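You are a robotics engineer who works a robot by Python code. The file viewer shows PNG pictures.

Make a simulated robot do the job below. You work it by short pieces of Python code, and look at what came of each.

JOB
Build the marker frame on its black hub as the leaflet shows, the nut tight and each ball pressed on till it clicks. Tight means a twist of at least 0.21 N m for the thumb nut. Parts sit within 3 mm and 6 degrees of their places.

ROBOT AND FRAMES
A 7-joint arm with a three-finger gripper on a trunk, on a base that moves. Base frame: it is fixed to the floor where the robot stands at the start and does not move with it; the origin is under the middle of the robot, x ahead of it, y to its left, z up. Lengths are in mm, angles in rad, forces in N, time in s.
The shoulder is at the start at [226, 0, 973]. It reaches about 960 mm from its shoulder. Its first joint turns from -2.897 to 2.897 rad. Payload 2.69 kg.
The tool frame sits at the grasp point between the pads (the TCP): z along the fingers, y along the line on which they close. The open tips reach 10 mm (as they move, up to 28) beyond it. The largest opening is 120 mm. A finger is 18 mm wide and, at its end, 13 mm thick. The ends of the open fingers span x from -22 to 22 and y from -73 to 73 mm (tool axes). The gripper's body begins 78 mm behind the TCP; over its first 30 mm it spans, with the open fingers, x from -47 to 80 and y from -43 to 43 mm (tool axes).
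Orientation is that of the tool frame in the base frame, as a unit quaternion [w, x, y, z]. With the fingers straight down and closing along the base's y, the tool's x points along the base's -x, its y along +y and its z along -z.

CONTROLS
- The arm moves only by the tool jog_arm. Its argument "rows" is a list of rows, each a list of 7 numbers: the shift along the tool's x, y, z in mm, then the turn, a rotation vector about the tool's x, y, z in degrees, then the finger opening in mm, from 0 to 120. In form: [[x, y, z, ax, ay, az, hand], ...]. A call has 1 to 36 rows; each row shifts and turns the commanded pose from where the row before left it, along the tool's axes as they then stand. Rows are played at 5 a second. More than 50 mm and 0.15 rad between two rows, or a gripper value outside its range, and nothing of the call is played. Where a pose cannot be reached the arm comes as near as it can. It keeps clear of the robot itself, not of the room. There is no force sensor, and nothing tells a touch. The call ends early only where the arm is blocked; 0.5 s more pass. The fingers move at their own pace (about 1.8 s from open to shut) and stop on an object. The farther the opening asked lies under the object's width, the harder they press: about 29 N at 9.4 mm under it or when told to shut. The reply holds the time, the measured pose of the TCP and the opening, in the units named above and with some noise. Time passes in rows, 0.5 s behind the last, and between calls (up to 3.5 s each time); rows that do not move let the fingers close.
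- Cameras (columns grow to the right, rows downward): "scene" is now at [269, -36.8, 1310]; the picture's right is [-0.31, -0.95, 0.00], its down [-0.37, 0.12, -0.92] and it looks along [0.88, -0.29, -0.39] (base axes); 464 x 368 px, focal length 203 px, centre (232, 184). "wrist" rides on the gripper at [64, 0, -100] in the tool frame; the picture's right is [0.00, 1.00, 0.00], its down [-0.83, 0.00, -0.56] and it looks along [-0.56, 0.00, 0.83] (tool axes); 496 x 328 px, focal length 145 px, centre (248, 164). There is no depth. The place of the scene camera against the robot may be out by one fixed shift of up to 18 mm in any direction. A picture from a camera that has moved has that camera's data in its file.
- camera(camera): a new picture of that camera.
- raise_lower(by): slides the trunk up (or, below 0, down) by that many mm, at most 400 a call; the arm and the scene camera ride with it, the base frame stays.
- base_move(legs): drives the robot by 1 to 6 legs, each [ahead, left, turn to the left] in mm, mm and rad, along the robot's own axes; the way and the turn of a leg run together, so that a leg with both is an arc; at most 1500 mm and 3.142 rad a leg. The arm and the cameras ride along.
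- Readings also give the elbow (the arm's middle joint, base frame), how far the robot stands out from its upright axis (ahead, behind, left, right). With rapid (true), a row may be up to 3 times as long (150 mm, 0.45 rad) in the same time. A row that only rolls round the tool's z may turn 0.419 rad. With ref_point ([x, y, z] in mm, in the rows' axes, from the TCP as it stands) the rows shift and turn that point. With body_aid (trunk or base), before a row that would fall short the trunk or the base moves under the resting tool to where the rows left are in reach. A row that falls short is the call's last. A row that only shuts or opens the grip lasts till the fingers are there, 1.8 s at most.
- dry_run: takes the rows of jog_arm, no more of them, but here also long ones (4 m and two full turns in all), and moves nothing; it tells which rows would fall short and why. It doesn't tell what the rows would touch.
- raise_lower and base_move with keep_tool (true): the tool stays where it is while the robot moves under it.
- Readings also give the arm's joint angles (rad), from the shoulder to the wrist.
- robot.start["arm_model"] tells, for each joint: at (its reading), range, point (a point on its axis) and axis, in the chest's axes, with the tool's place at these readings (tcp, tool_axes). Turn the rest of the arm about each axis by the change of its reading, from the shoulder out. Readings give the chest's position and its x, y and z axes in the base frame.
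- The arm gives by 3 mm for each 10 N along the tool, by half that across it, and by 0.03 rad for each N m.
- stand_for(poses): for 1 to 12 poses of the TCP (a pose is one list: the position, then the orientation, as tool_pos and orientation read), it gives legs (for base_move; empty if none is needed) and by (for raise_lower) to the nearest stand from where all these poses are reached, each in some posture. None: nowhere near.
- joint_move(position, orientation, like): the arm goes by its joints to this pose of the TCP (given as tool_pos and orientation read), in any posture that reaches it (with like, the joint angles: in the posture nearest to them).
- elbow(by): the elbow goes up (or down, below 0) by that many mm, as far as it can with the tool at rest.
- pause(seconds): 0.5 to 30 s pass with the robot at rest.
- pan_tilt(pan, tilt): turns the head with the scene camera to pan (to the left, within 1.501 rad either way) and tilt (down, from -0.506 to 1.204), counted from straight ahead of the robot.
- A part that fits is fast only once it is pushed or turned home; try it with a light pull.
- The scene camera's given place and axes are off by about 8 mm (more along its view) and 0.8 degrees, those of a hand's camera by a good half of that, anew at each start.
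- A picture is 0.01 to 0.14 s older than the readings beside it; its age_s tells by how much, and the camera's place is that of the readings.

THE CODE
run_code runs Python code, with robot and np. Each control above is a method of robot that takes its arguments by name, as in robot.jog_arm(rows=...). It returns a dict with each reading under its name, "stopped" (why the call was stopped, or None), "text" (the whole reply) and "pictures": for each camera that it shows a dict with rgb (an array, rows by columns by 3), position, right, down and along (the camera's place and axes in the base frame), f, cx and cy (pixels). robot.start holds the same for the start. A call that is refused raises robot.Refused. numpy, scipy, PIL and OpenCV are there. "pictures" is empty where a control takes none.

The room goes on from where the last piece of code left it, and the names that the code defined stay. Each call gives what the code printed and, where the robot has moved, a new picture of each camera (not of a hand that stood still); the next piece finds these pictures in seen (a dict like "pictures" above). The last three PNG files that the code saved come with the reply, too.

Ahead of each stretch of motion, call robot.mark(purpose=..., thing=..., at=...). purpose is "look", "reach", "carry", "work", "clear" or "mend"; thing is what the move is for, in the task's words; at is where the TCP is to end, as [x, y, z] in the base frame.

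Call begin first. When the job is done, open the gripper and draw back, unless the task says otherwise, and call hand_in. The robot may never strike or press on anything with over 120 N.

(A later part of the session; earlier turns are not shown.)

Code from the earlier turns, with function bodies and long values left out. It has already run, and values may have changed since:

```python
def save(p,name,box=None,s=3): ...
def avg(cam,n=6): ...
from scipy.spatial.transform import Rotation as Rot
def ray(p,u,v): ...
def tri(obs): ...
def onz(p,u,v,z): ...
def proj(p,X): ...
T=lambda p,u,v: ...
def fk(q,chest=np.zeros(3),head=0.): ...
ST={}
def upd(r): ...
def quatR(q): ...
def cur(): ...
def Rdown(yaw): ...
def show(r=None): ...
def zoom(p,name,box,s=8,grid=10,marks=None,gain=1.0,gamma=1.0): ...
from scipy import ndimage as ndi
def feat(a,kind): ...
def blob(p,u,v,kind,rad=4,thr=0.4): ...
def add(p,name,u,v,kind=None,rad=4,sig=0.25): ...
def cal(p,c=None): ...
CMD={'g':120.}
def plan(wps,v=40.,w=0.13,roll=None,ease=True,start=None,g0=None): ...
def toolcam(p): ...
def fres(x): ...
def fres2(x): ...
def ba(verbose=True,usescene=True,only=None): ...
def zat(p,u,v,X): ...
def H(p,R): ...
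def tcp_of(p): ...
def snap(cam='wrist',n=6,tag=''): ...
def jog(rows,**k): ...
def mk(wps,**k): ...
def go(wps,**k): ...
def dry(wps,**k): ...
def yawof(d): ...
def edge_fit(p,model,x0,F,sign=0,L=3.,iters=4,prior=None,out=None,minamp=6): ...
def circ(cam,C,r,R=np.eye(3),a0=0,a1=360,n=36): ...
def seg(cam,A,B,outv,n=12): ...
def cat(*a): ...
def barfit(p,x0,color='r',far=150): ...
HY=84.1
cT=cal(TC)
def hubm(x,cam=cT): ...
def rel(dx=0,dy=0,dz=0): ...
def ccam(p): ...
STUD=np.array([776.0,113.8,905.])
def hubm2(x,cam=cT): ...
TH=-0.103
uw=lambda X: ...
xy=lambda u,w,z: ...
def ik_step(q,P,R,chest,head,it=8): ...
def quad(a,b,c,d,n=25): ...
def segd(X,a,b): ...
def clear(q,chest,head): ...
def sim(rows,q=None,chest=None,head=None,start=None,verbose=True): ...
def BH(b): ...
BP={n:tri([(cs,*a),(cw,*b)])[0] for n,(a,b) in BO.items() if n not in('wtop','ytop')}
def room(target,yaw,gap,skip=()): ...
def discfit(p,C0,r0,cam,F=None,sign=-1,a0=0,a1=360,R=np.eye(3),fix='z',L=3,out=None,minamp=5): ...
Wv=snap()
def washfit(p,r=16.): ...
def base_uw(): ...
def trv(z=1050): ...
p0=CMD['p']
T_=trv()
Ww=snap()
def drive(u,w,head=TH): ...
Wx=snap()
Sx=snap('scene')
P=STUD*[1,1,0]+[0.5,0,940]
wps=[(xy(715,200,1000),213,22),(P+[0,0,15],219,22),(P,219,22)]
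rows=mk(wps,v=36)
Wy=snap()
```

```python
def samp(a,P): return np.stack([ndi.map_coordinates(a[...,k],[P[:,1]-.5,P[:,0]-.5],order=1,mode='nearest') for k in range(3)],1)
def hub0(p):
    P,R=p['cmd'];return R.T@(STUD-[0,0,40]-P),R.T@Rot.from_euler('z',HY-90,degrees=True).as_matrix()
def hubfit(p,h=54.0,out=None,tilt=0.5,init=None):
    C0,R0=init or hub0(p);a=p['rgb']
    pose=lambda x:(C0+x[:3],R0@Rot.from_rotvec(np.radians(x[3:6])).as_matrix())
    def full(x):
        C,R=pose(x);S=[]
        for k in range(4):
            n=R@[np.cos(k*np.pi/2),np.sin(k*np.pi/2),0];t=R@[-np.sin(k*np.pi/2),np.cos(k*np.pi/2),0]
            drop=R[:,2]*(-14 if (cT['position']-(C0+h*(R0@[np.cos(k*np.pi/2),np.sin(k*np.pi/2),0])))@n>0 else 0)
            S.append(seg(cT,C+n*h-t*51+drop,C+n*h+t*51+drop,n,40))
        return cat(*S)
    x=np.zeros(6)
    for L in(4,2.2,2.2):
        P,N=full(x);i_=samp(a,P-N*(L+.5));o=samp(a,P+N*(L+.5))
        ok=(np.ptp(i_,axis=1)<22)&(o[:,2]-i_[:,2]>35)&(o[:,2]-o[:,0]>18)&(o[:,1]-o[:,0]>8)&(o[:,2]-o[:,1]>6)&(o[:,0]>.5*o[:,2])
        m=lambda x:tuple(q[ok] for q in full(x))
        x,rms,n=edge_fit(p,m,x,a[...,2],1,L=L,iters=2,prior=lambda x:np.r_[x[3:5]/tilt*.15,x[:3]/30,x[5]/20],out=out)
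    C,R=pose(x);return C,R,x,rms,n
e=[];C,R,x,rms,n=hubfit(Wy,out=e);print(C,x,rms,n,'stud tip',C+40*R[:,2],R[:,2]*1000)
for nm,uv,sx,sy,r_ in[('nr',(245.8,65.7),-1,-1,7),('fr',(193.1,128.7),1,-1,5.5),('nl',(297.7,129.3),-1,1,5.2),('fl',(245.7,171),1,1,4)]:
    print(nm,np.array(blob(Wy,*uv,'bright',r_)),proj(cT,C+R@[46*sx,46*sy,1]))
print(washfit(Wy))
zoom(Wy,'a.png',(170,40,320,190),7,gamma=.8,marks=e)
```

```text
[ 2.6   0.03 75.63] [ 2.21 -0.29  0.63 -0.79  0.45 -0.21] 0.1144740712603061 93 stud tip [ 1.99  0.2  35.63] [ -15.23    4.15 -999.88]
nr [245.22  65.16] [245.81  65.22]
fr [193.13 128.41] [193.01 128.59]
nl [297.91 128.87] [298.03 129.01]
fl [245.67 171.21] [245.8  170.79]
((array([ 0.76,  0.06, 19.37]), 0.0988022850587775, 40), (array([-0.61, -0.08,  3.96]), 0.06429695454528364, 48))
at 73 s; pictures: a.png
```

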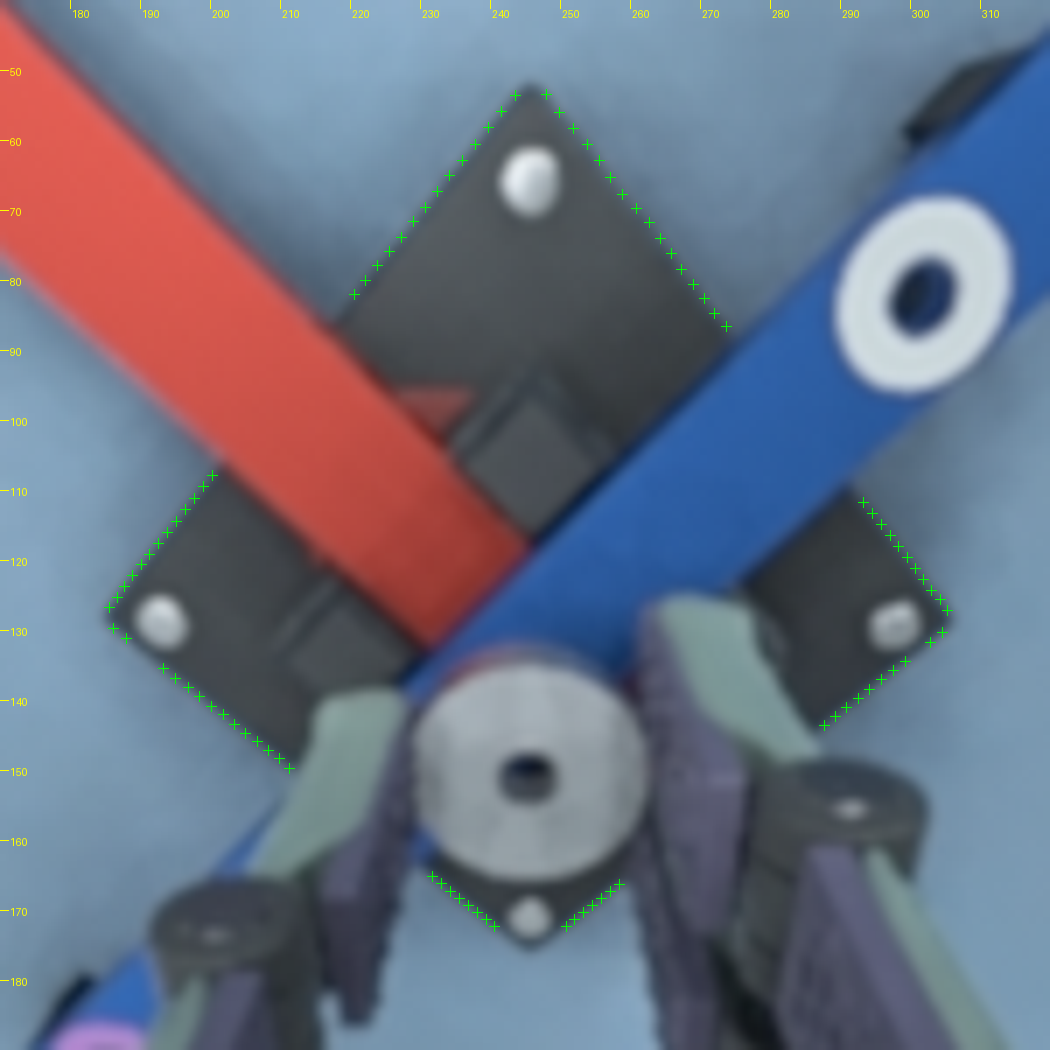

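```python
jog([[2.0,0.25,3,0,0,0,22],[0,0,3,0,0,0,22],[0,0,2.5,0,0,0,22],[0,0,2,0,0,0,22]])
Wz=snap();C,R,x,rms,n=hubfit(Wz);print(C,x,rms,n,'stud tip',C+40*R[:,2],R[:,2]*1000);print(washfit(Wz))
zoom(Wz,'a.png',(220,125,272,175),18,grid=5,gamma=.8)
```

```text
t 74.3 tcp [776.4 113.3 930.1] yaw -140.99 z-axis [    2.     5. -1000.] gap 29.7 q [0.941, 1.738, -1.285, 2.082, 1.859, -1.726, 0.41] elbow [585.7, -188.3, 1099.6] base [149.3, 122.2, -0.092] chest z 1028.8 
pic 37 tcp [775.41 115.74 929.38] err vs cmd [ 0.62  3.01 -0.12] rot err mrad [ 7.13 -1.53  0.55]
[ 0.64 -0.09 64.88] [ 2.25 -0.16  0.38 -0.77  0.3  -0.17] 0.10394804217887803 89 stud tip [ 0.11  0.14 24.88] [ -13.22    5.72 -999.9 ]
((array([ 0.96,  0.02, 19.06]), 0.09770688193774323, 40), (array([-0.44,  0.04,  4.08]), 0.06448844363488196, 48))
at 74 s; pictures: scene, wrist, a.png
```

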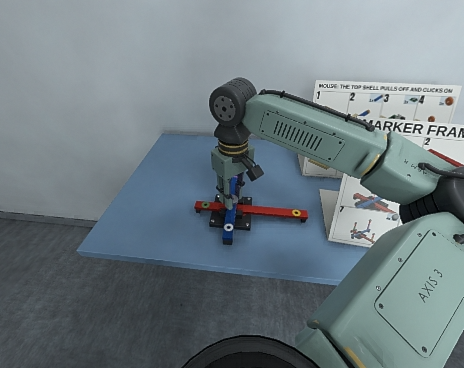

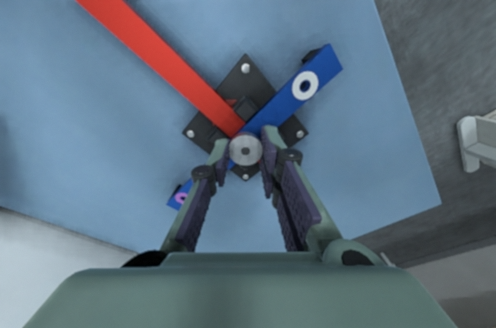

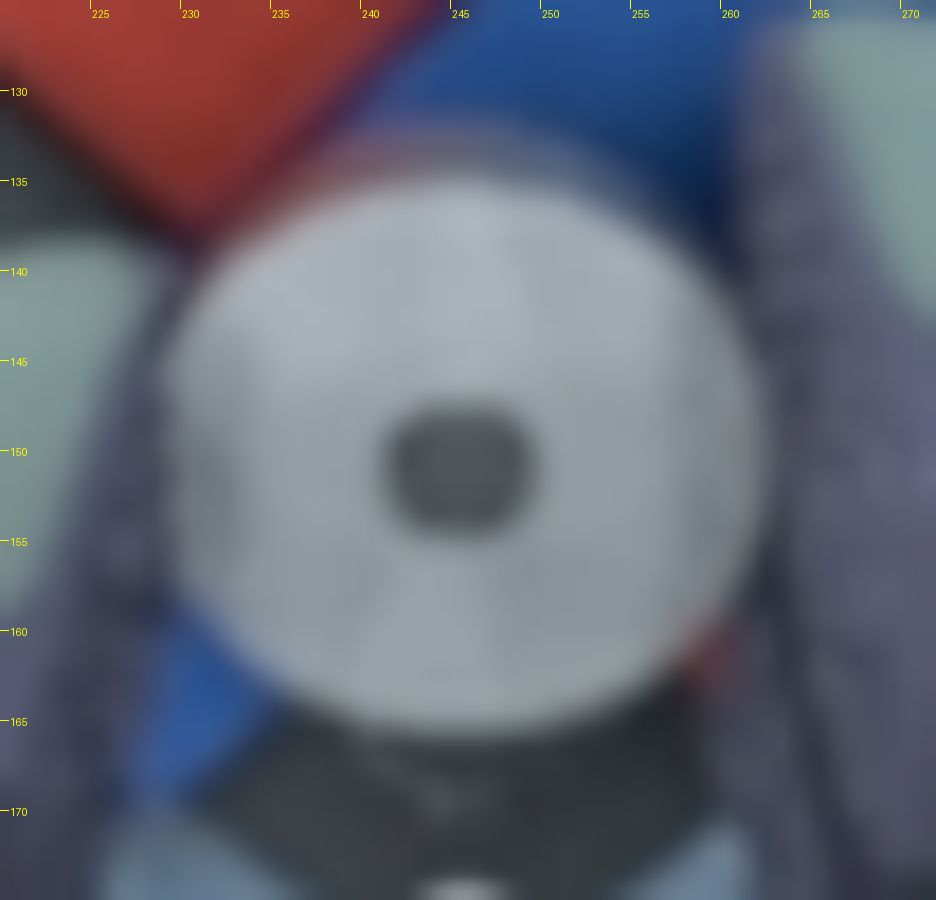

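```python
jog([[0,0,2,0,0,0,22],[0,0,2.5,0,0,0,22],[0,0,2.5,0,0,0,22]])
W=snap();C,R,x,rms,n=hubfit(W);print(C,x,rms,n,'stud tip',C+40*R[:,2]);print(washfit(W))
zoom(W,'a.png',(220,125,272,175),18,grid=5,gamma=.8)
```

```text
t 75.4 tcp [775.5 114.  924.1] yaw -140.99 z-axis [    2.     5. -1000.] gap 29.7 q [0.948, 1.742, -1.3, 2.089, 1.855, -1.707, 0.408] elbow [583.7, -186.8, 1094.1] base [149.3, 122.2, -0.092] chest z 1026.7 
pic 38 tcp [776.81 116.24 923.8 ] err vs cmd [2.02 3.51 1.3 ] rot err mrad [ 9.8  -1.81  1.22]
[ 0.08 -0.36 57.68] [ 1.69 -0.43  0.18 -0.69  0.33 -0.2 ] 0.12982101562833473 92 stud tip [-0.42 -0.19 17.69]
((array([ 1.01,  0.03, 19.01]), 0.11236459159508394, 40), (array([0.13, 0.26, 4.63]), 0.9610101746230378, 37))
at 75 s; pictures: scene, wrist, a.png
```

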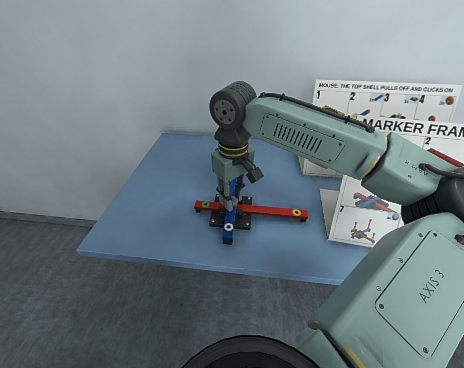

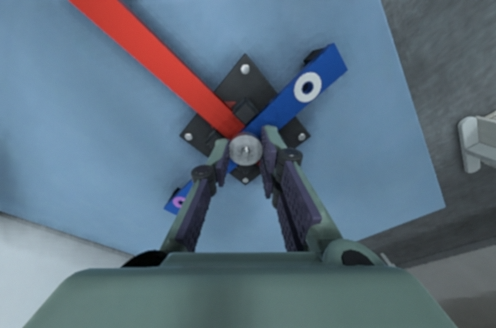

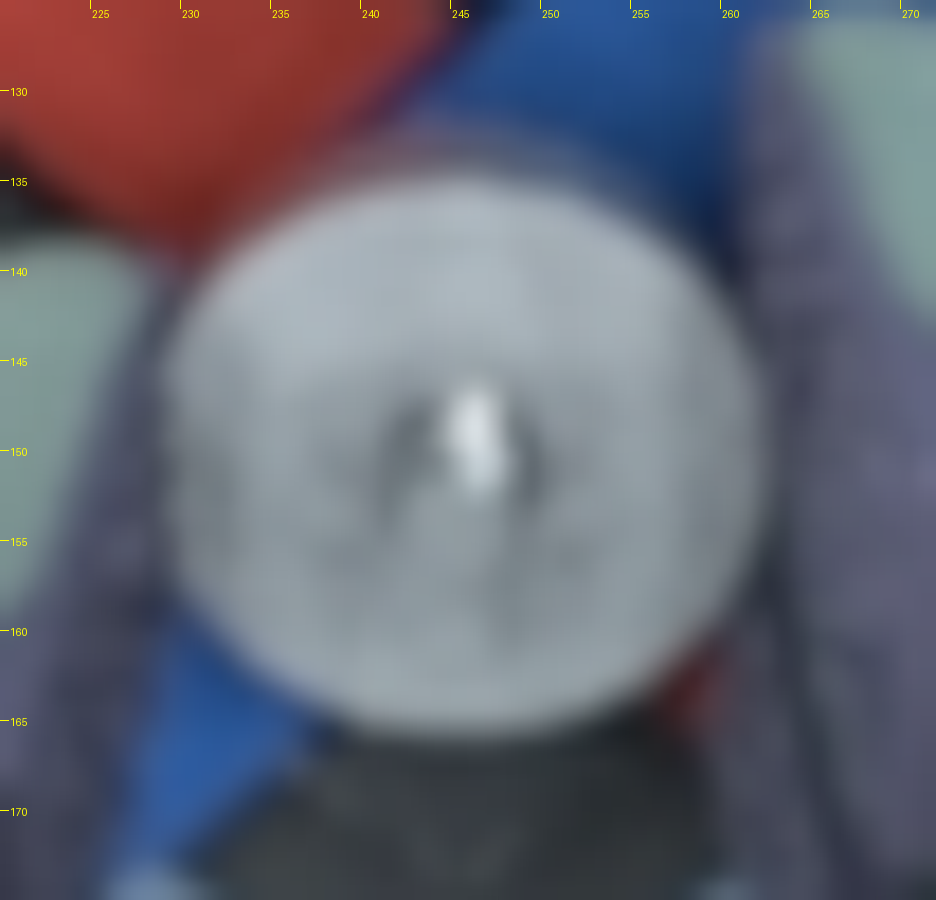

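```python
jog([[-0.3,-0.2,4,0,0,0,22],[0,0,3,0,0,0,22],[0,0,1.6,0,0,0,22],[0,0,0,0,0,0,42]])
W=snap();C,R,x,rms,n=hubfit(W);print(C,x,rms,n,'stud tip',C+40*R[:,2]);print(washfit(W))
zoom(W,'a.png',(205,115,285,185),12,grid=5,gamma=.8);Wwash=W
```

```text
t 76.6 tcp [775.6 114.5 914.6] yaw -140.85 z-axis [    8.     7. -1000.] gap 42.0 q [0.949, 1.73, -1.316, 2.101, 1.834, -1.696, 0.412] elbow [582.0, -188.0, 1092.0] base [149.3, 122.2, -0.092] chest z 1026.8 
pic 39 tcp [776.76 114.22 915.28] err vs cmd [1.61 1.45 1.38] rot err mrad [ 9.18 -5.82  0.02]
[ 0.37 -0.22 49.16] [ 1.68 -0.48  0.26 -0.79  0.62 -0.18] 0.1322537495408832 86 stud tip [-0.33 -0.13  9.16]
((array([ 0.71,  0.26, 18.79]), 0.12846202998468376, 40), (array([-0.29,  0.23,  4.8 ]), 0.5188934005146109, 35))
at 77 s; pictures: scene, wrist, a.png
```

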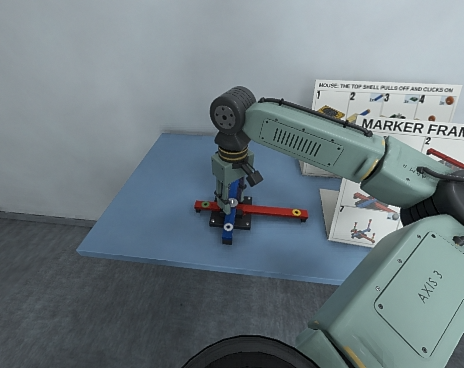

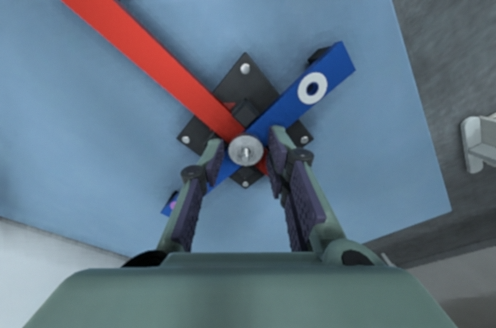

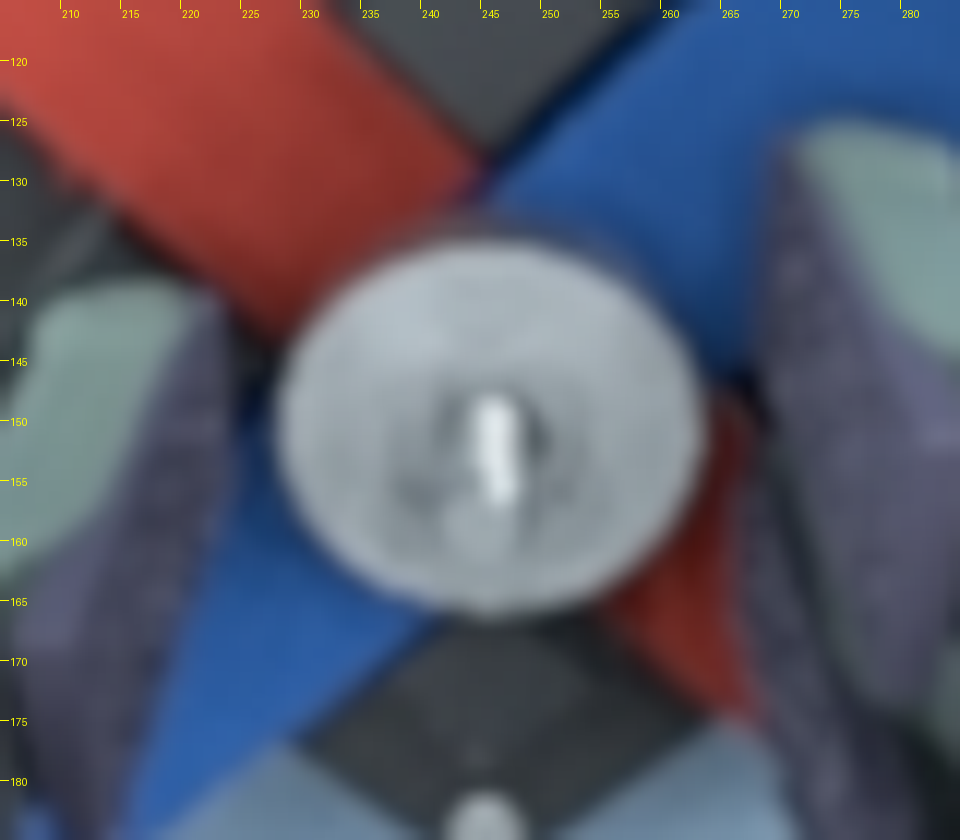

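```python
BP.update({'nut':np.array([900.5,-692,866]),'b1':np.array([816.1,-774.5,864.5]),'b4':np.array([952.6,-796.5,863.5]),'b3':np.array([944,-732,864.]),'b2':np.array([851,-677.5,864])});BP.pop('washer')
print([(y,round(room('nut',y,42))) for y in range(200,400,10)])
robot.mark(purpose="clear", thing="washer", at=trv().tolist())
wps=[(CMD['p']+[0,0,35],219,42),(xy(700,210,1015),235,42),(trv(),255,42)]
rows=mk(wps,v=40);sim(rows);jog(rows)
W=snap();Sy=snap('scene');zoom(Sy,'a.png',(200,180,265,240),14)
robot.mark(purpose="reach", thing="thumb nut", at=[900,-692,884])
drive(190,-650)
W1=snap();S1_=snap('scene');zoom(S1_,'b.png',(205,130,300,210),10,marks=[proj(cal(S1_),X) for X in BP.values()])
```

```text
[(200, 10), (210, 4), (220, 0), (230, 1), (240, 4), (250, 5), (260, 5), (270, 4), (280, 0), (290, 0), (300, 5), (310, 11), (320, 15), (330, 19), (340, 23), (350, 18), (360, 12), (370, 8), (380, 7), (390, 10)]
sim: rows 8 clear 102 fore leaf ikerr 0.0 q [ 0.89  1.87 -0.83  2.28  2.31 -1.87  0.22] elbow uw [ 597.35 -102.87 1155.98]
t 78.6 tcp [ 623.1  171.5 1050.5] yaw -104.95 z-axis [    8.     6. -1000.] gap 42.0 q [0.927, 1.909, -0.84, 2.281, 2.32, -1.827, 0.18] elbow [568.3, -171.4, 1169.9] base [149.3, 122.2, -0.092] chest z 1026.9 
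pic 40 tcp [ 621.83  173.46 1051.29] err vs cmd [-1.07  1.7   1.29] rot err mrad [ 7.54 -5.98  2.12]
t 85.2 tcp [ 592.7 -620.  1051.1] yaw -104.95 z-axis [    5.     9. -1000.] gap 42.0 q [0.927, 1.908, -0.841, 2.279, 2.321, -1.827, 0.18] elbow [536.9, -959.7, 1168.5] base [117.4, -667.7, -0.1] chest z 1027.8 
base uw [ 185.43 -652.09    0.  ] cmd [ 592.7 -620.  1050. ] cmd yaw -105.46
pic 42 tcp [ 592.71 -617.12 1049.64] err vs cmd [ 0.01  2.88 -0.36] rot err mrad [10.41 -4.06  5.91]
at 85 s; pictures: scene, wrist, a.png, b.png
```

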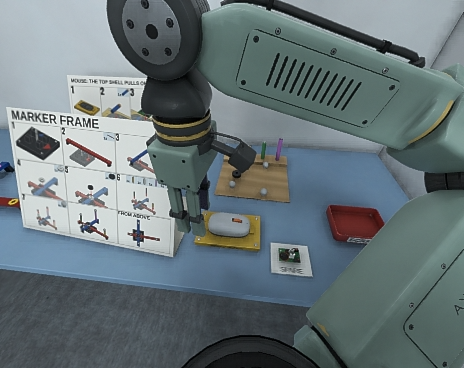

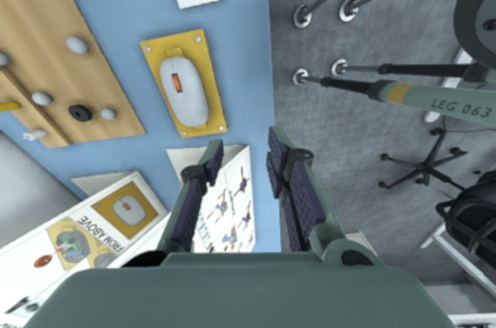

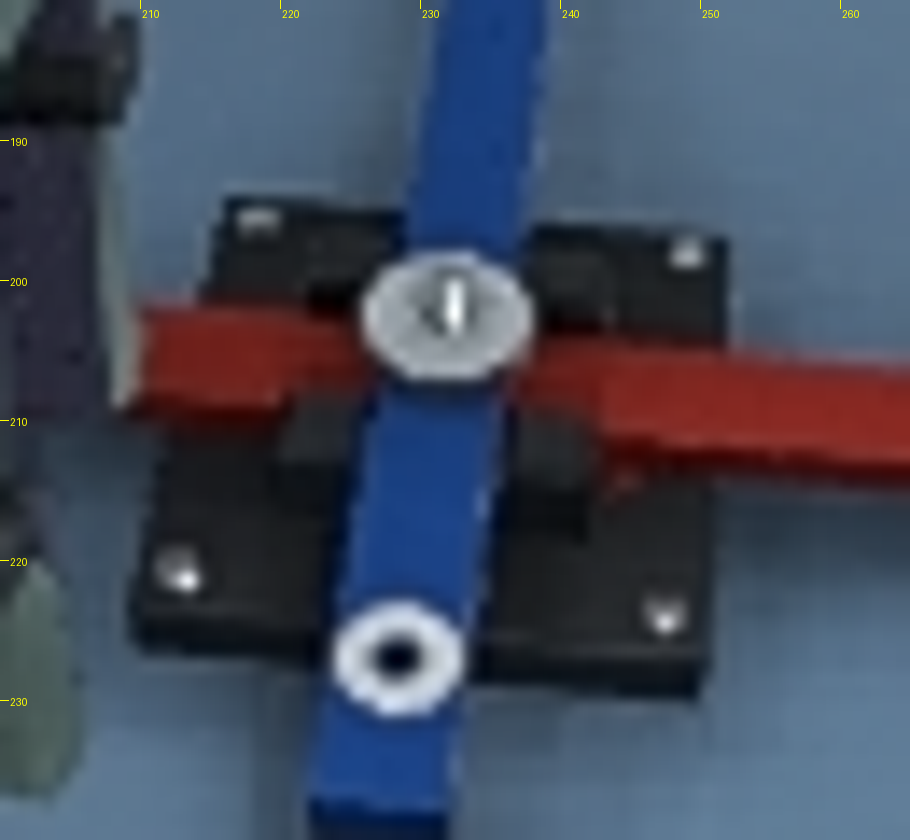

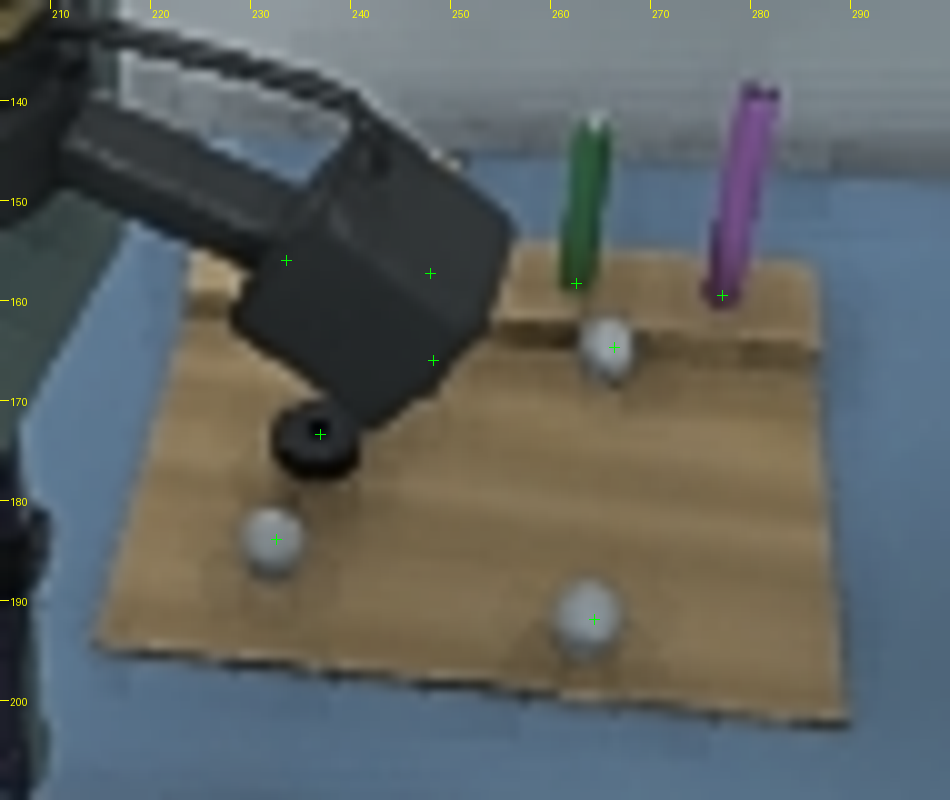

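```python
wps=[(xy(700,-600,1040),272,42),(xy(860,-610,995),312,42),(BP['nut']*[1,1,0]+[0,0,935],338,42),(BP['nut']*[1,1,0]+[0,0,912],340,42)]
rows=mk(wps,v=40);sim(rows);jog(rows)
W2=snap();zoom(W2,'a.png',(130,40,370,230),5,gamma=.75)
```

```text
sim: rows 14 clear 68 wrist leaf ikerr 0.0 q [ 0.64  1.56 -1.26  1.52  1.55 -1.89 -2.01] elbow uw [ 721.81 -837.61 1036.65]
t 88.5 tcp [ 900.5 -688.3  913.2] yaw -19.45 z-axis [    4.    10. -1000.] gap 42.0 q [0.674, 1.717, -1.41, 1.518, 1.716, -1.728, -2.03] elbow [622.3, -911.6, 1084.9] base [117.4, -667.8, -0.1] chest z 1025.9 
pic 44 tcp [ 899.78 -686.85  912.43] err vs cmd [-0.72  5.16  0.43] rot err mrad [ 6.75 -2.09  9.36]
at 88 s; pictures: scene, wrist, a.png
```

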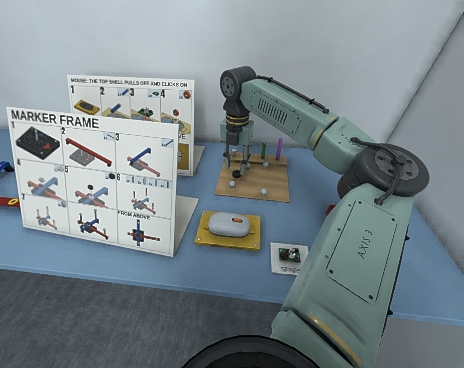

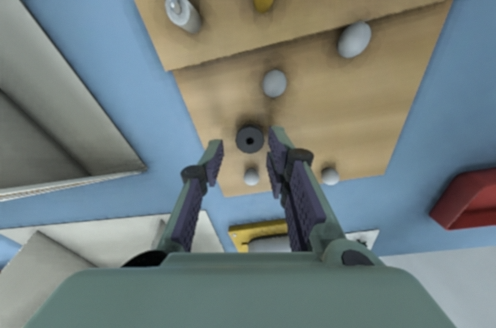

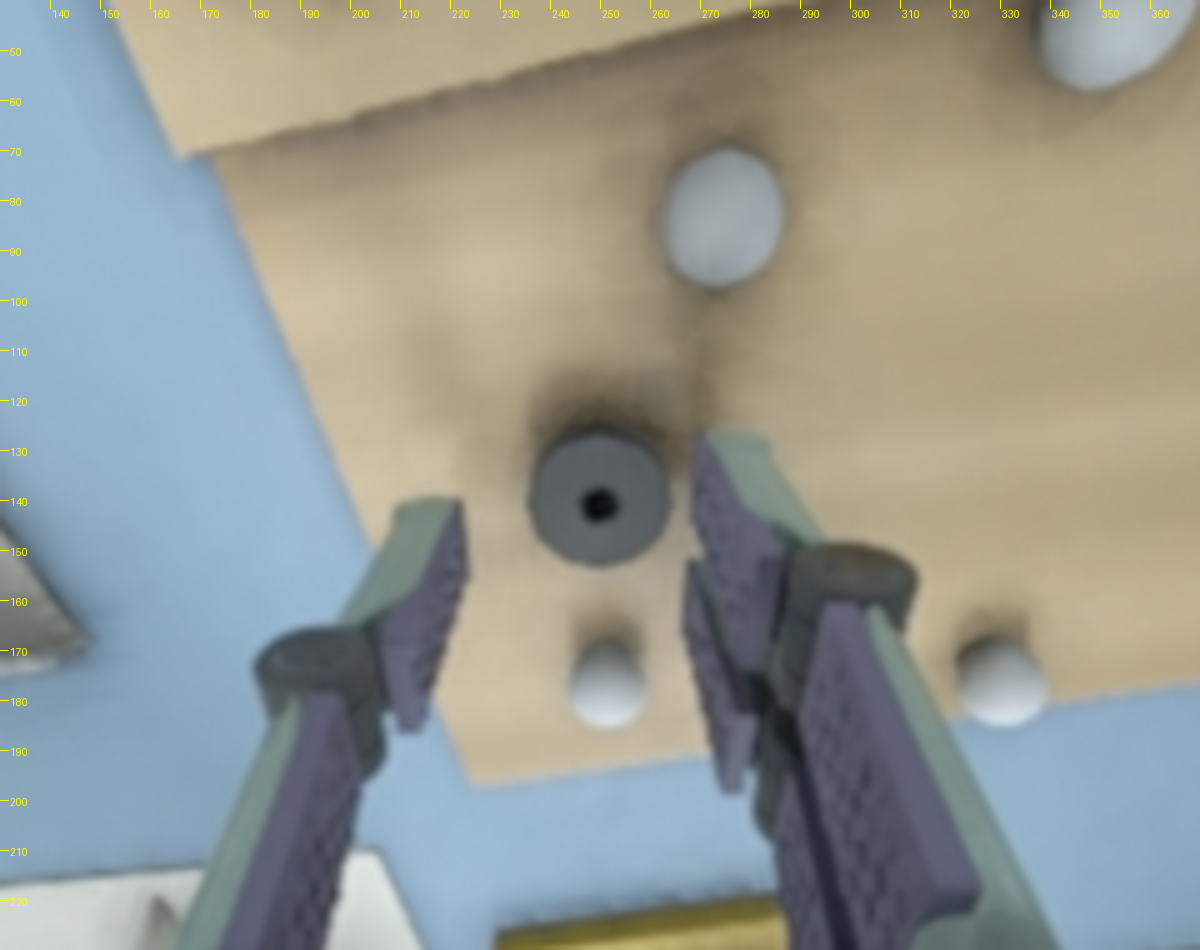

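```python
def anchor(g=0.6,gp=0.6):
    p,R=cur();CMD['p']=CMD['p']+gp*(p-CMD['p']);CMD['R']=Rot.from_rotvec(g*Rot.from_matrix(R@CMD['R'].T).as_rotvec()).as_matrix()@CMD['R']
CMD['R']=Rot.from_rotvec([.0075,-.0045,.007]).as_matrix()@CMD['R'];CMD['p']=np.array([900.3,-688.3,912.8]);W2['cmd']=(CMD['p'].copy(),CMD['R'].copy())
c2=ccam(W2)
r1=discfit(W2,onz(c2,250,140,866),15,c2,F=W2['rgb'][...,0],sign=1,a0=80,a1=250);r2=discfit(W2,onz(c2,250,141,866),3.7,c2,sign=1);print(r1,r2)
for n,uv in[('b3',(274.5,83.3)),('b2',(251.5,177)),('b1',(330.5,176.3))]: print(n,onz(c2,*uv,864),BP[n])
N0=r2[0][:2];G=np.array([N0[0],N0[1],884.0])
go([(G+[0,0,14],340,42),(G,340,42)],v=11)
W3=snap();zoom(W3,'a.png',(205,115,285,185),12,grid=5,gamma=.7)
```

```text
(array([ 897.83, -691.96,   15.77]), 0.09454732261611634, 48) (array([ 897.6 , -691.93,    3.98]), 0.11557659880518667, 48)
b3 [ 942.72 -730.49  864.  ] [ 944. -732.  864.]
b2 [ 848.3  -677.26  864.  ] [ 851.  -677.5  864. ]
b1 [ 815.73 -774.29  864.  ] [ 816.1 -774.5  864.5]
t 89.8 tcp [ 899.1 -692.4  883.4] yaw -19.92 z-axis [    3.     4. -1000.] gap 42.0 q [0.695, 1.681, -1.449, 1.56, 1.679, -1.688, -2.011] elbow [619.5, -919.2, 1071.9] base [117.4, -667.8, -0.1] chest z 1028.0 
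pic 45 tcp [ 896.24 -689.91  883.97] err vs cmd [-1.36  2.02 -0.03] rot err mrad [ 1.08 -4.08 -2.07]
at 90 s; pictures: scene, wrist, a.png
```

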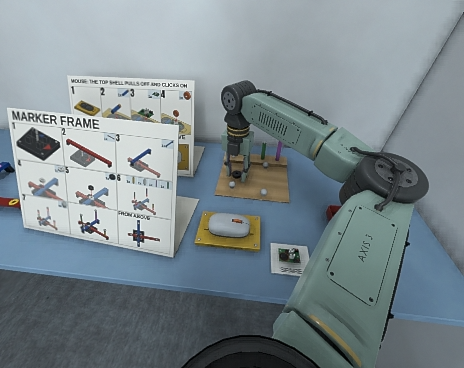

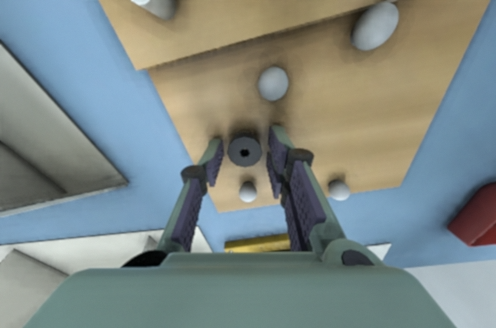

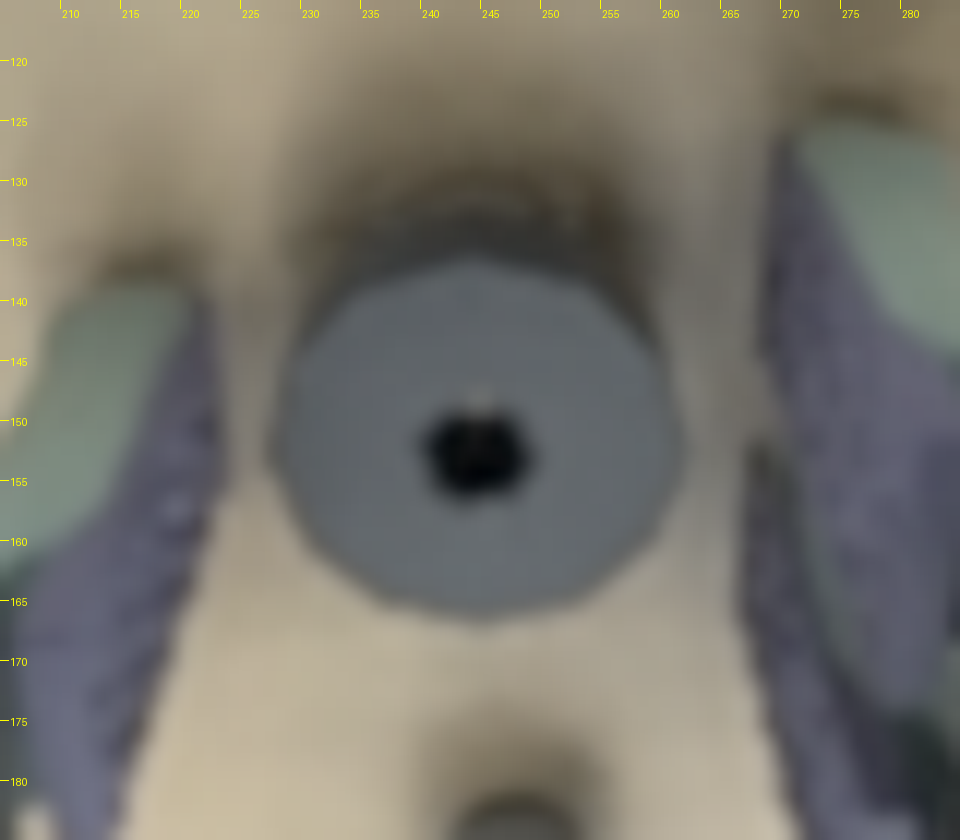

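```python
for z in(862,864,866,868):
    print(z,discfit(W2,onz(c2,250,141,z),3.9,c2,sign=1)[0],discfit(W2,onz(c2,250,140,z),15.6,c2,F=W2['rgb'][...,0],sign=1,a0=80,a1=250)[0][2],'|',discfit(W3,onz(ccam(W3),244.6,153,z),3.9,ccam(W3),sign=1)[0],discfit(W3,onz(ccam(W3),244.6,153,z),15.6,ccam(W3),F=W3['rgb'][...,0],sign=1,a0=80,a1=250)[0][2])
jog([[0,0,0,0,0,0,20]])
W4=snap();zoom(W4,'a.png',(205,115,285,185),12,grid=5,gamma=.7)
for z in(16,18,20,22): print(z,discfit(W4,[0,0,z],3.9,cT,sign=1)[0])
```

```text
862 [ 895.87 -691.39    4.09] 16.19971008446162 | [ 895.55 -690.42    4.09] 16.467473553748903
864 [ 896.74 -691.66    4.03] 15.98350561074 | [ 896.59 -690.83    4.02] 16.195186597679648
866 [ 897.6  -691.93    3.98] 15.767301160752337 | [ 897.62 -691.23    3.95] 15.922899691270059
868 [ 898.47 -692.2     3.92] 15.551096824275147 | [ 898.66 -691.64    3.89] 15.650612795205298
t 90.6 tcp [ 899.1 -692.4  883.5] yaw -20.04 z-axis [    0.     2. -1000.] gap 31.3 q [0.693, 1.681, -1.449, 1.555, 1.681, -1.693, -2.012] elbow [617.8, -917.7, 1071.8] base [117.4, -667.8, -0.1] chest z 1028.0 
pic 46 tcp [ 896.25 -689.55  885.5 ] err vs cmd [-1.35  2.38  1.5 ] rot err mrad [ 1.81 -0.64 -0.13]
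16 [0.99 0.38 3.91]
18 [-0.12  0.37  3.98]
20 [-1.23  0.36  4.05]
22 [-2.34  0.35  4.11]
at 91 s; pictures: scene, wrist, a.png
```

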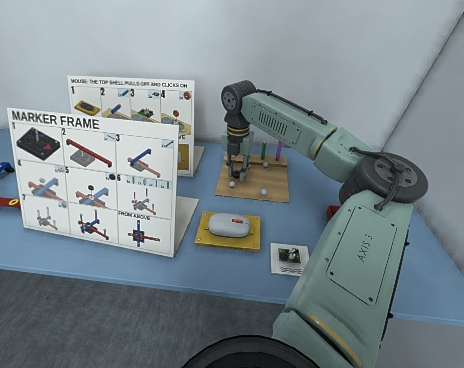

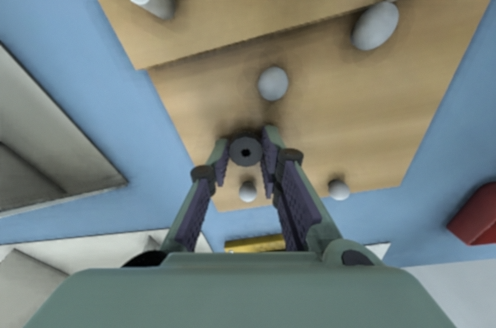

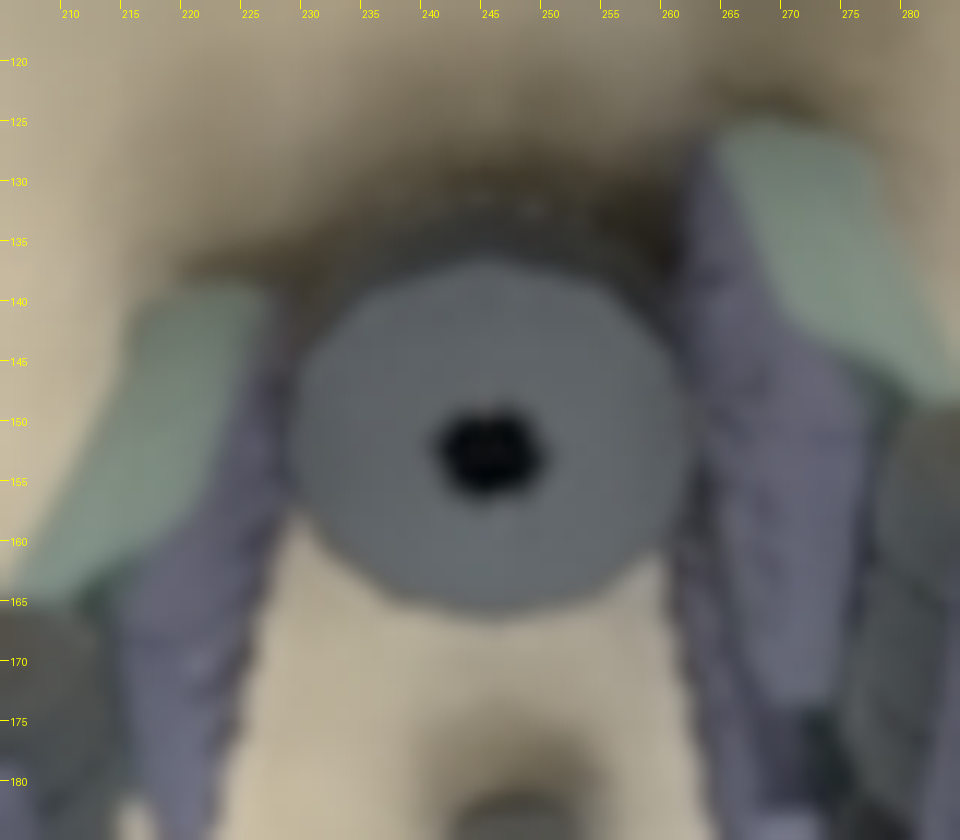

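```python
robot.mark(purpose="carry", thing="thumb nut", at=[776,114,932])
p0=CMD['p'];g=20
wps=[(p0+[0,0,32],340,g),(xy(870,-605,990),340,g),(xy(700,-585,1040),340,g),(trv(),340,g)]
rows=mk(wps,v=40);sim(rows);jog(rows);anchor()
W=snap();print(discfit(W,[0,0,18],3.9,cT,sign=1))
drive(133,137)
W5=snap();S5=snap('scene')
P=STUD*[1,1,0]+[0,0,945]
wps=[(xy(715,200,1000),372,g),(P+[0,0,15],398,g),(P,399,g)]
rows=mk(wps,v=36);sim(rows);print(robot.dry_run(rows=rows)['text'])
zoom(S5,'a.png',(180,150,330,260),6,marks=[proj(cal(S5),STUD)])
```

```text
sim: rows 12 clear 58 wrist leaf ikerr 0.0 q [ 0.97  1.97 -0.87  2.28  2.34 -1.77 -1.35] elbow uw [ 617.47 -901.33 1189.7 ]
t 93.4 tcp [ 591.7 -618.8 1048.7] yaw -20.04 z-axis [    0.    -0. -1000.] gap 31.3 q [1.005, 2.005, -0.869, 2.276, 2.361, -1.744, -1.382] elbow [510.2, -961.7, 1198.9] base [117.4, -667.8, -0.1] chest z 1025.0 
pic 47 tcp [ 587.25 -617.   1050.03] err vs cmd [-4.18  1.57  0.81] rot err mrad [0.31 0.39 0.2 ]
(array([-0.1 ,  0.36,  4.03]), 0.14402912728819084, 48)
t 100.0 tcp [ 618.7  180.1 1050.4] yaw -19.81 z-axis [    2.    -0. -1000.] gap 31.3 q [1.005, 2.005, -0.869, 2.276, 2.361, -1.744, -1.384] elbow [539.3, -160.6, 1196.3] base [145.3, 130.7, -0.086] chest z 1026.5 
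base uw [131.09 144.95   0.  ] cmd [ 618.7   180.1  1049.22] cmd yaw -19.22
pic 48 tcp [ 614.99  182.49 1050.36] err vs cmd [-3.71  2.39  1.14] rot err mrad [ -1.12  -0.27 -12.72]
sim: rows 10 clear 76 elbow leaf ikerr 0.0 q [ 0.89  1.59 -1.16  2.05  1.79 -1.92 -2.71] elbow uw [ 611.14 -109.35 1049.17]
every row is in reach
at 100 s; pictures: scene, wrist, a.png
```

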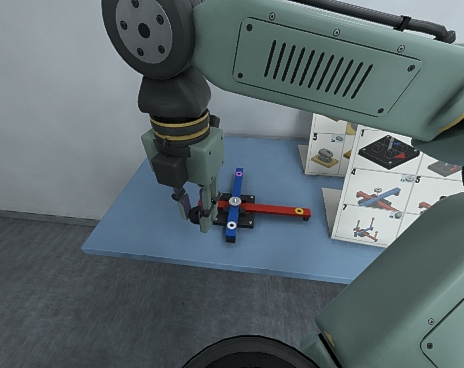

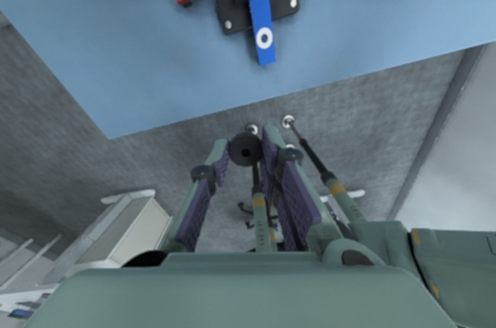

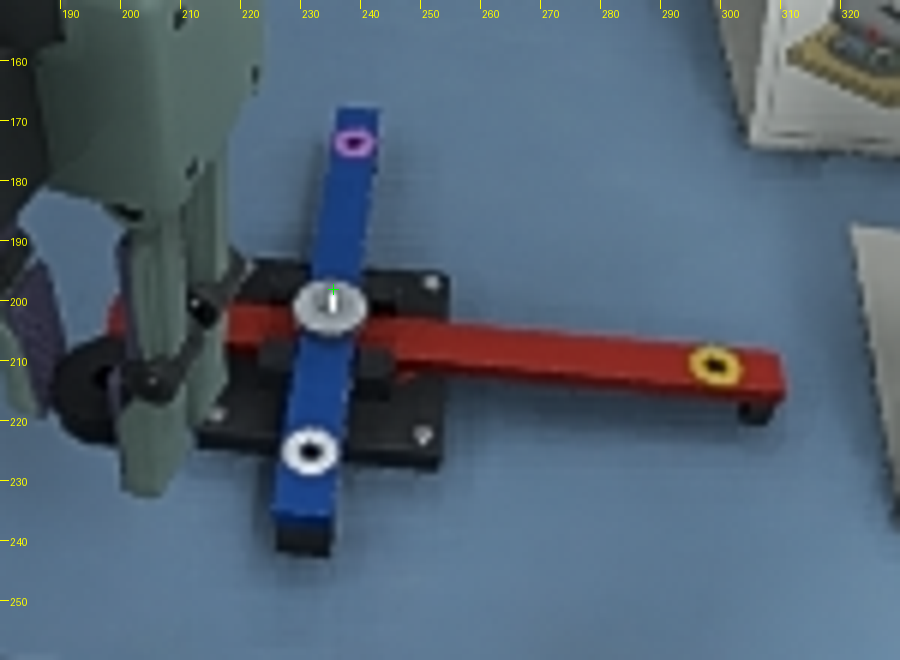

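```python
anchor(0.85,0.5)
rows=mk(wps,v=36);jog(rows);anchor(0.4,0.4)
W6=snap();e=[];C,R,x,rms,n=hubfit(W6,out=e);print(C,x,rms,n,'stud tip',C+40*R[:,2],R[:,2]*1000)
print(discfit(W6,[0,0,18],3.9,cT,sign=1))
zoom(W6,'a.png',(170,40,320,190),7,gamma=.7,marks=e)
```

```text
t 102.5 tcp [777.1 114.3 946.1] yaw 39.01 z-axis [   -4.     1. -1000.] gap 31.3 q [0.946, 1.761, -1.26, 2.044, 1.89, -1.754, -2.759] elbow [577.5, -176.8, 1105.5] base [145.3, 130.9, -0.086] chest z 1026.6 
pic 50 tcp [772.37 114.91 944.97] err vs cmd [-4.07  0.92 -0.47] rot err mrad [0.86 2.46 1.67]
[ 2.42  1.63 79.88] [ 2.79  1.65 -0.56 -0.26 -0.58 -0.04] 0.17305736929566964 49 stud tip [ 2.21  1.17 39.88] [  -5.22  -11.63 -999.92]
(array([-0.21,  0.32,  3.96]), 0.27583732962885704, 48)
at 102 s; pictures: scene, wrist, a.png
```

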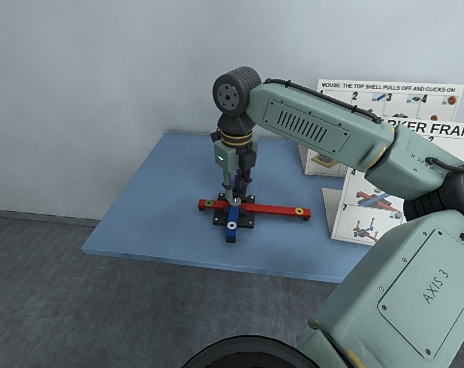

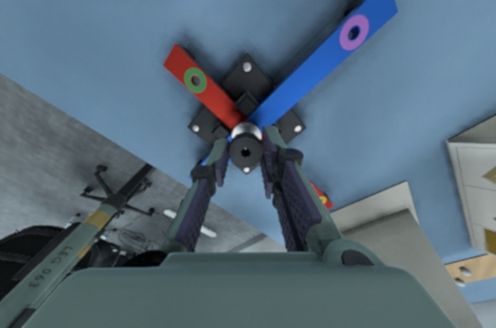

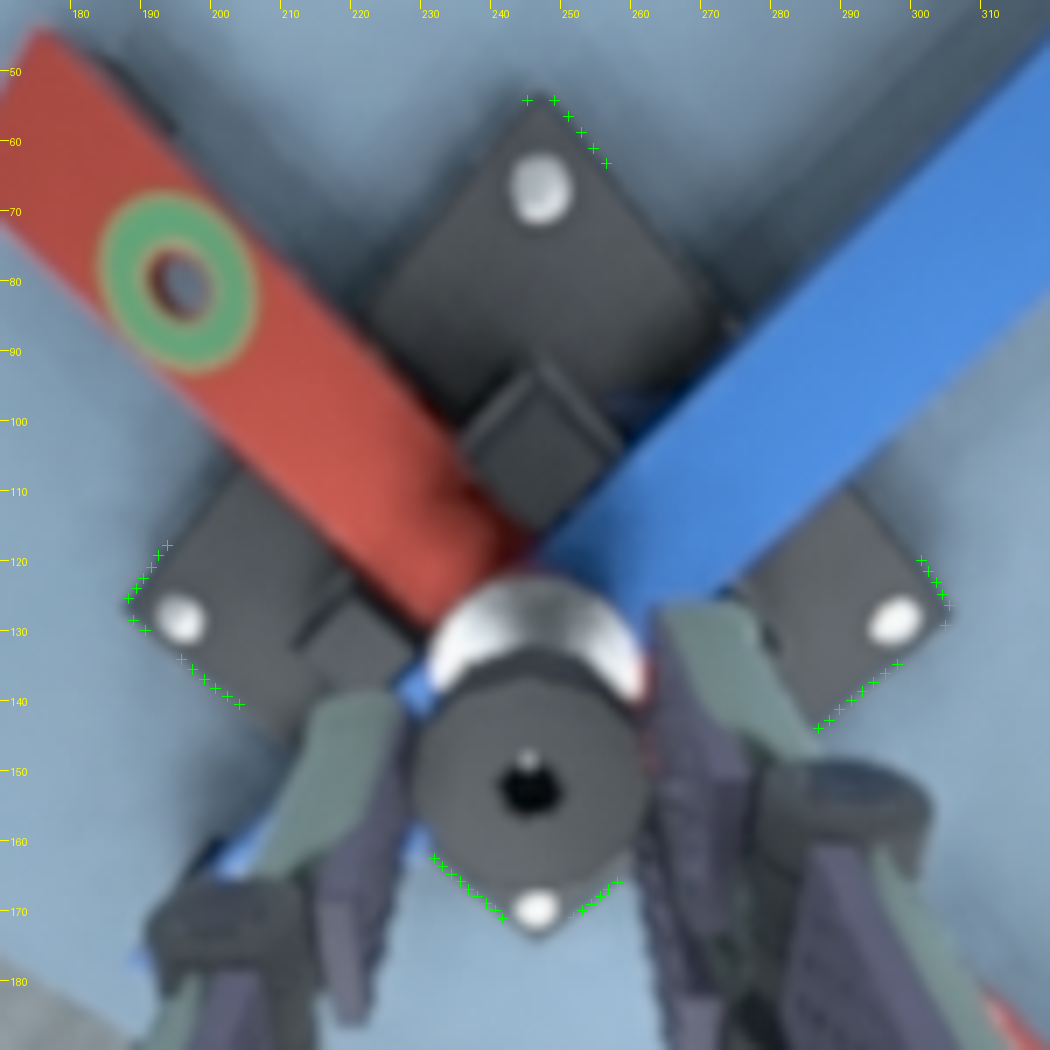

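```python
def hubfit(p,h=54.0,out=None,tilt=0.35,init=None,L0=4):
    C0,R0=init or hub0(p);a=p['rgb']
    pose=lambda x:(C0+x[:3],R0@Rot.from_rotvec(np.radians(x[3:6])).as_matrix())
    def full(x):
        C,R=pose(x);S=[]
        for k in range(4):
            nn=np.array([np.cos(k*np.pi/2),np.sin(k*np.pi/2),0]);n=R@nn;t=R@[-np.sin(k*np.pi/2),np.cos(k*np.pi/2),0]
            drop=R[:,2]*(-14 if (cT['position']-(C0+h*(R0@nn)))@(R0@nn)>0 else 0)
            S.append(seg(cT,C+n*h-t*51+drop,C+n*h+t*51+drop,n,40))
        return cat(*S)
    x=np.zeros(6)
    for L in(L0,2.2,2.2):
        P,N=full(x);i_=samp(a,P-N*(L+.5));o=samp(a,P+N*(L+.5))
        ok=(np.ptp(i_,axis=1)<20)&(o[:,2]-i_[:,2]>18)&(o[:,2]>1.25*o[:,0])&(o[:,1]>1.12*o[:,0])&(o[:,2]>1.06*o[:,1])&(o[:,0]>.5*o[:,2])
        m=lambda x:tuple(q[ok] for q in full(x))
        x,rms,n=edge_fit(p,m,x,a[...,2],1,L=L,iters=2,prior=lambda x:np.r_[x[3:5]/tilt*.15,x[:3]/30,x[5]/20],out=out,minamp=4)
    C,R=pose(x);return C,R,x,rms,n
def nutcheck(tag=''):
    W=snap();C,R,x,rms,n=hubfit(W);t=C+40*R[:,2];h=discfit(W,[0,0,18],3.9,cT,sign=1)
    print(tag,'hub',C,'tip',t,'up',R[:,2]*1000,'rms %.2f'%rms,n,'| nut hole',h[0],'| cmd z %.2f'%CMD['p'][2],'cmdz-hubdepth %.2f'%(CMD['p'][2]-C[2]));return W
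C,R,x,rms,n=hubfit(W6);print(C,C+40*R[:,2],R[:,2]*1000,rms,n,CMD['p'][2]-C[2])
jog([[2.2,0.85,3,0,0,0,g],[0,0,3,0,0,0,g],[0,0,2,0,0,0,g]]);W=nutcheck()
```

```text
[ 3.89  0.24 77.69] [ 3.32 -1.98 37.76] [ -14.17  -55.36 -998.37] 0.6365453220427215 71 867.7464023271755
t 103.4 tcp [775.7 115.  937.5] yaw 39.01 z-axis [   -7.     2. -1000.] gap 31.3 q [0.942, 1.747, -1.276, 2.049, 1.873, -1.745, -2.758] elbow [573.7, -176.9, 1100.7] base [145.3, 130.9, -0.086] chest z 1026.6 
pic 51 tcp [774.47 115.29 937.09] err vs cmd [-4.2   0.56 -0.35] rot err mrad [-0.71  3.39 -0.86]
 hub [ 1.    0.82 71.26] tip [ 0.95  0.4  31.26] up [  -1.44  -10.46 -999.94] rms 0.13 67 | nut hole [-0.21  0.33  3.93] | cmd z 937.44 cmdz-hubdepth 866.18
at 103 s; pictures: scene, wrist
```

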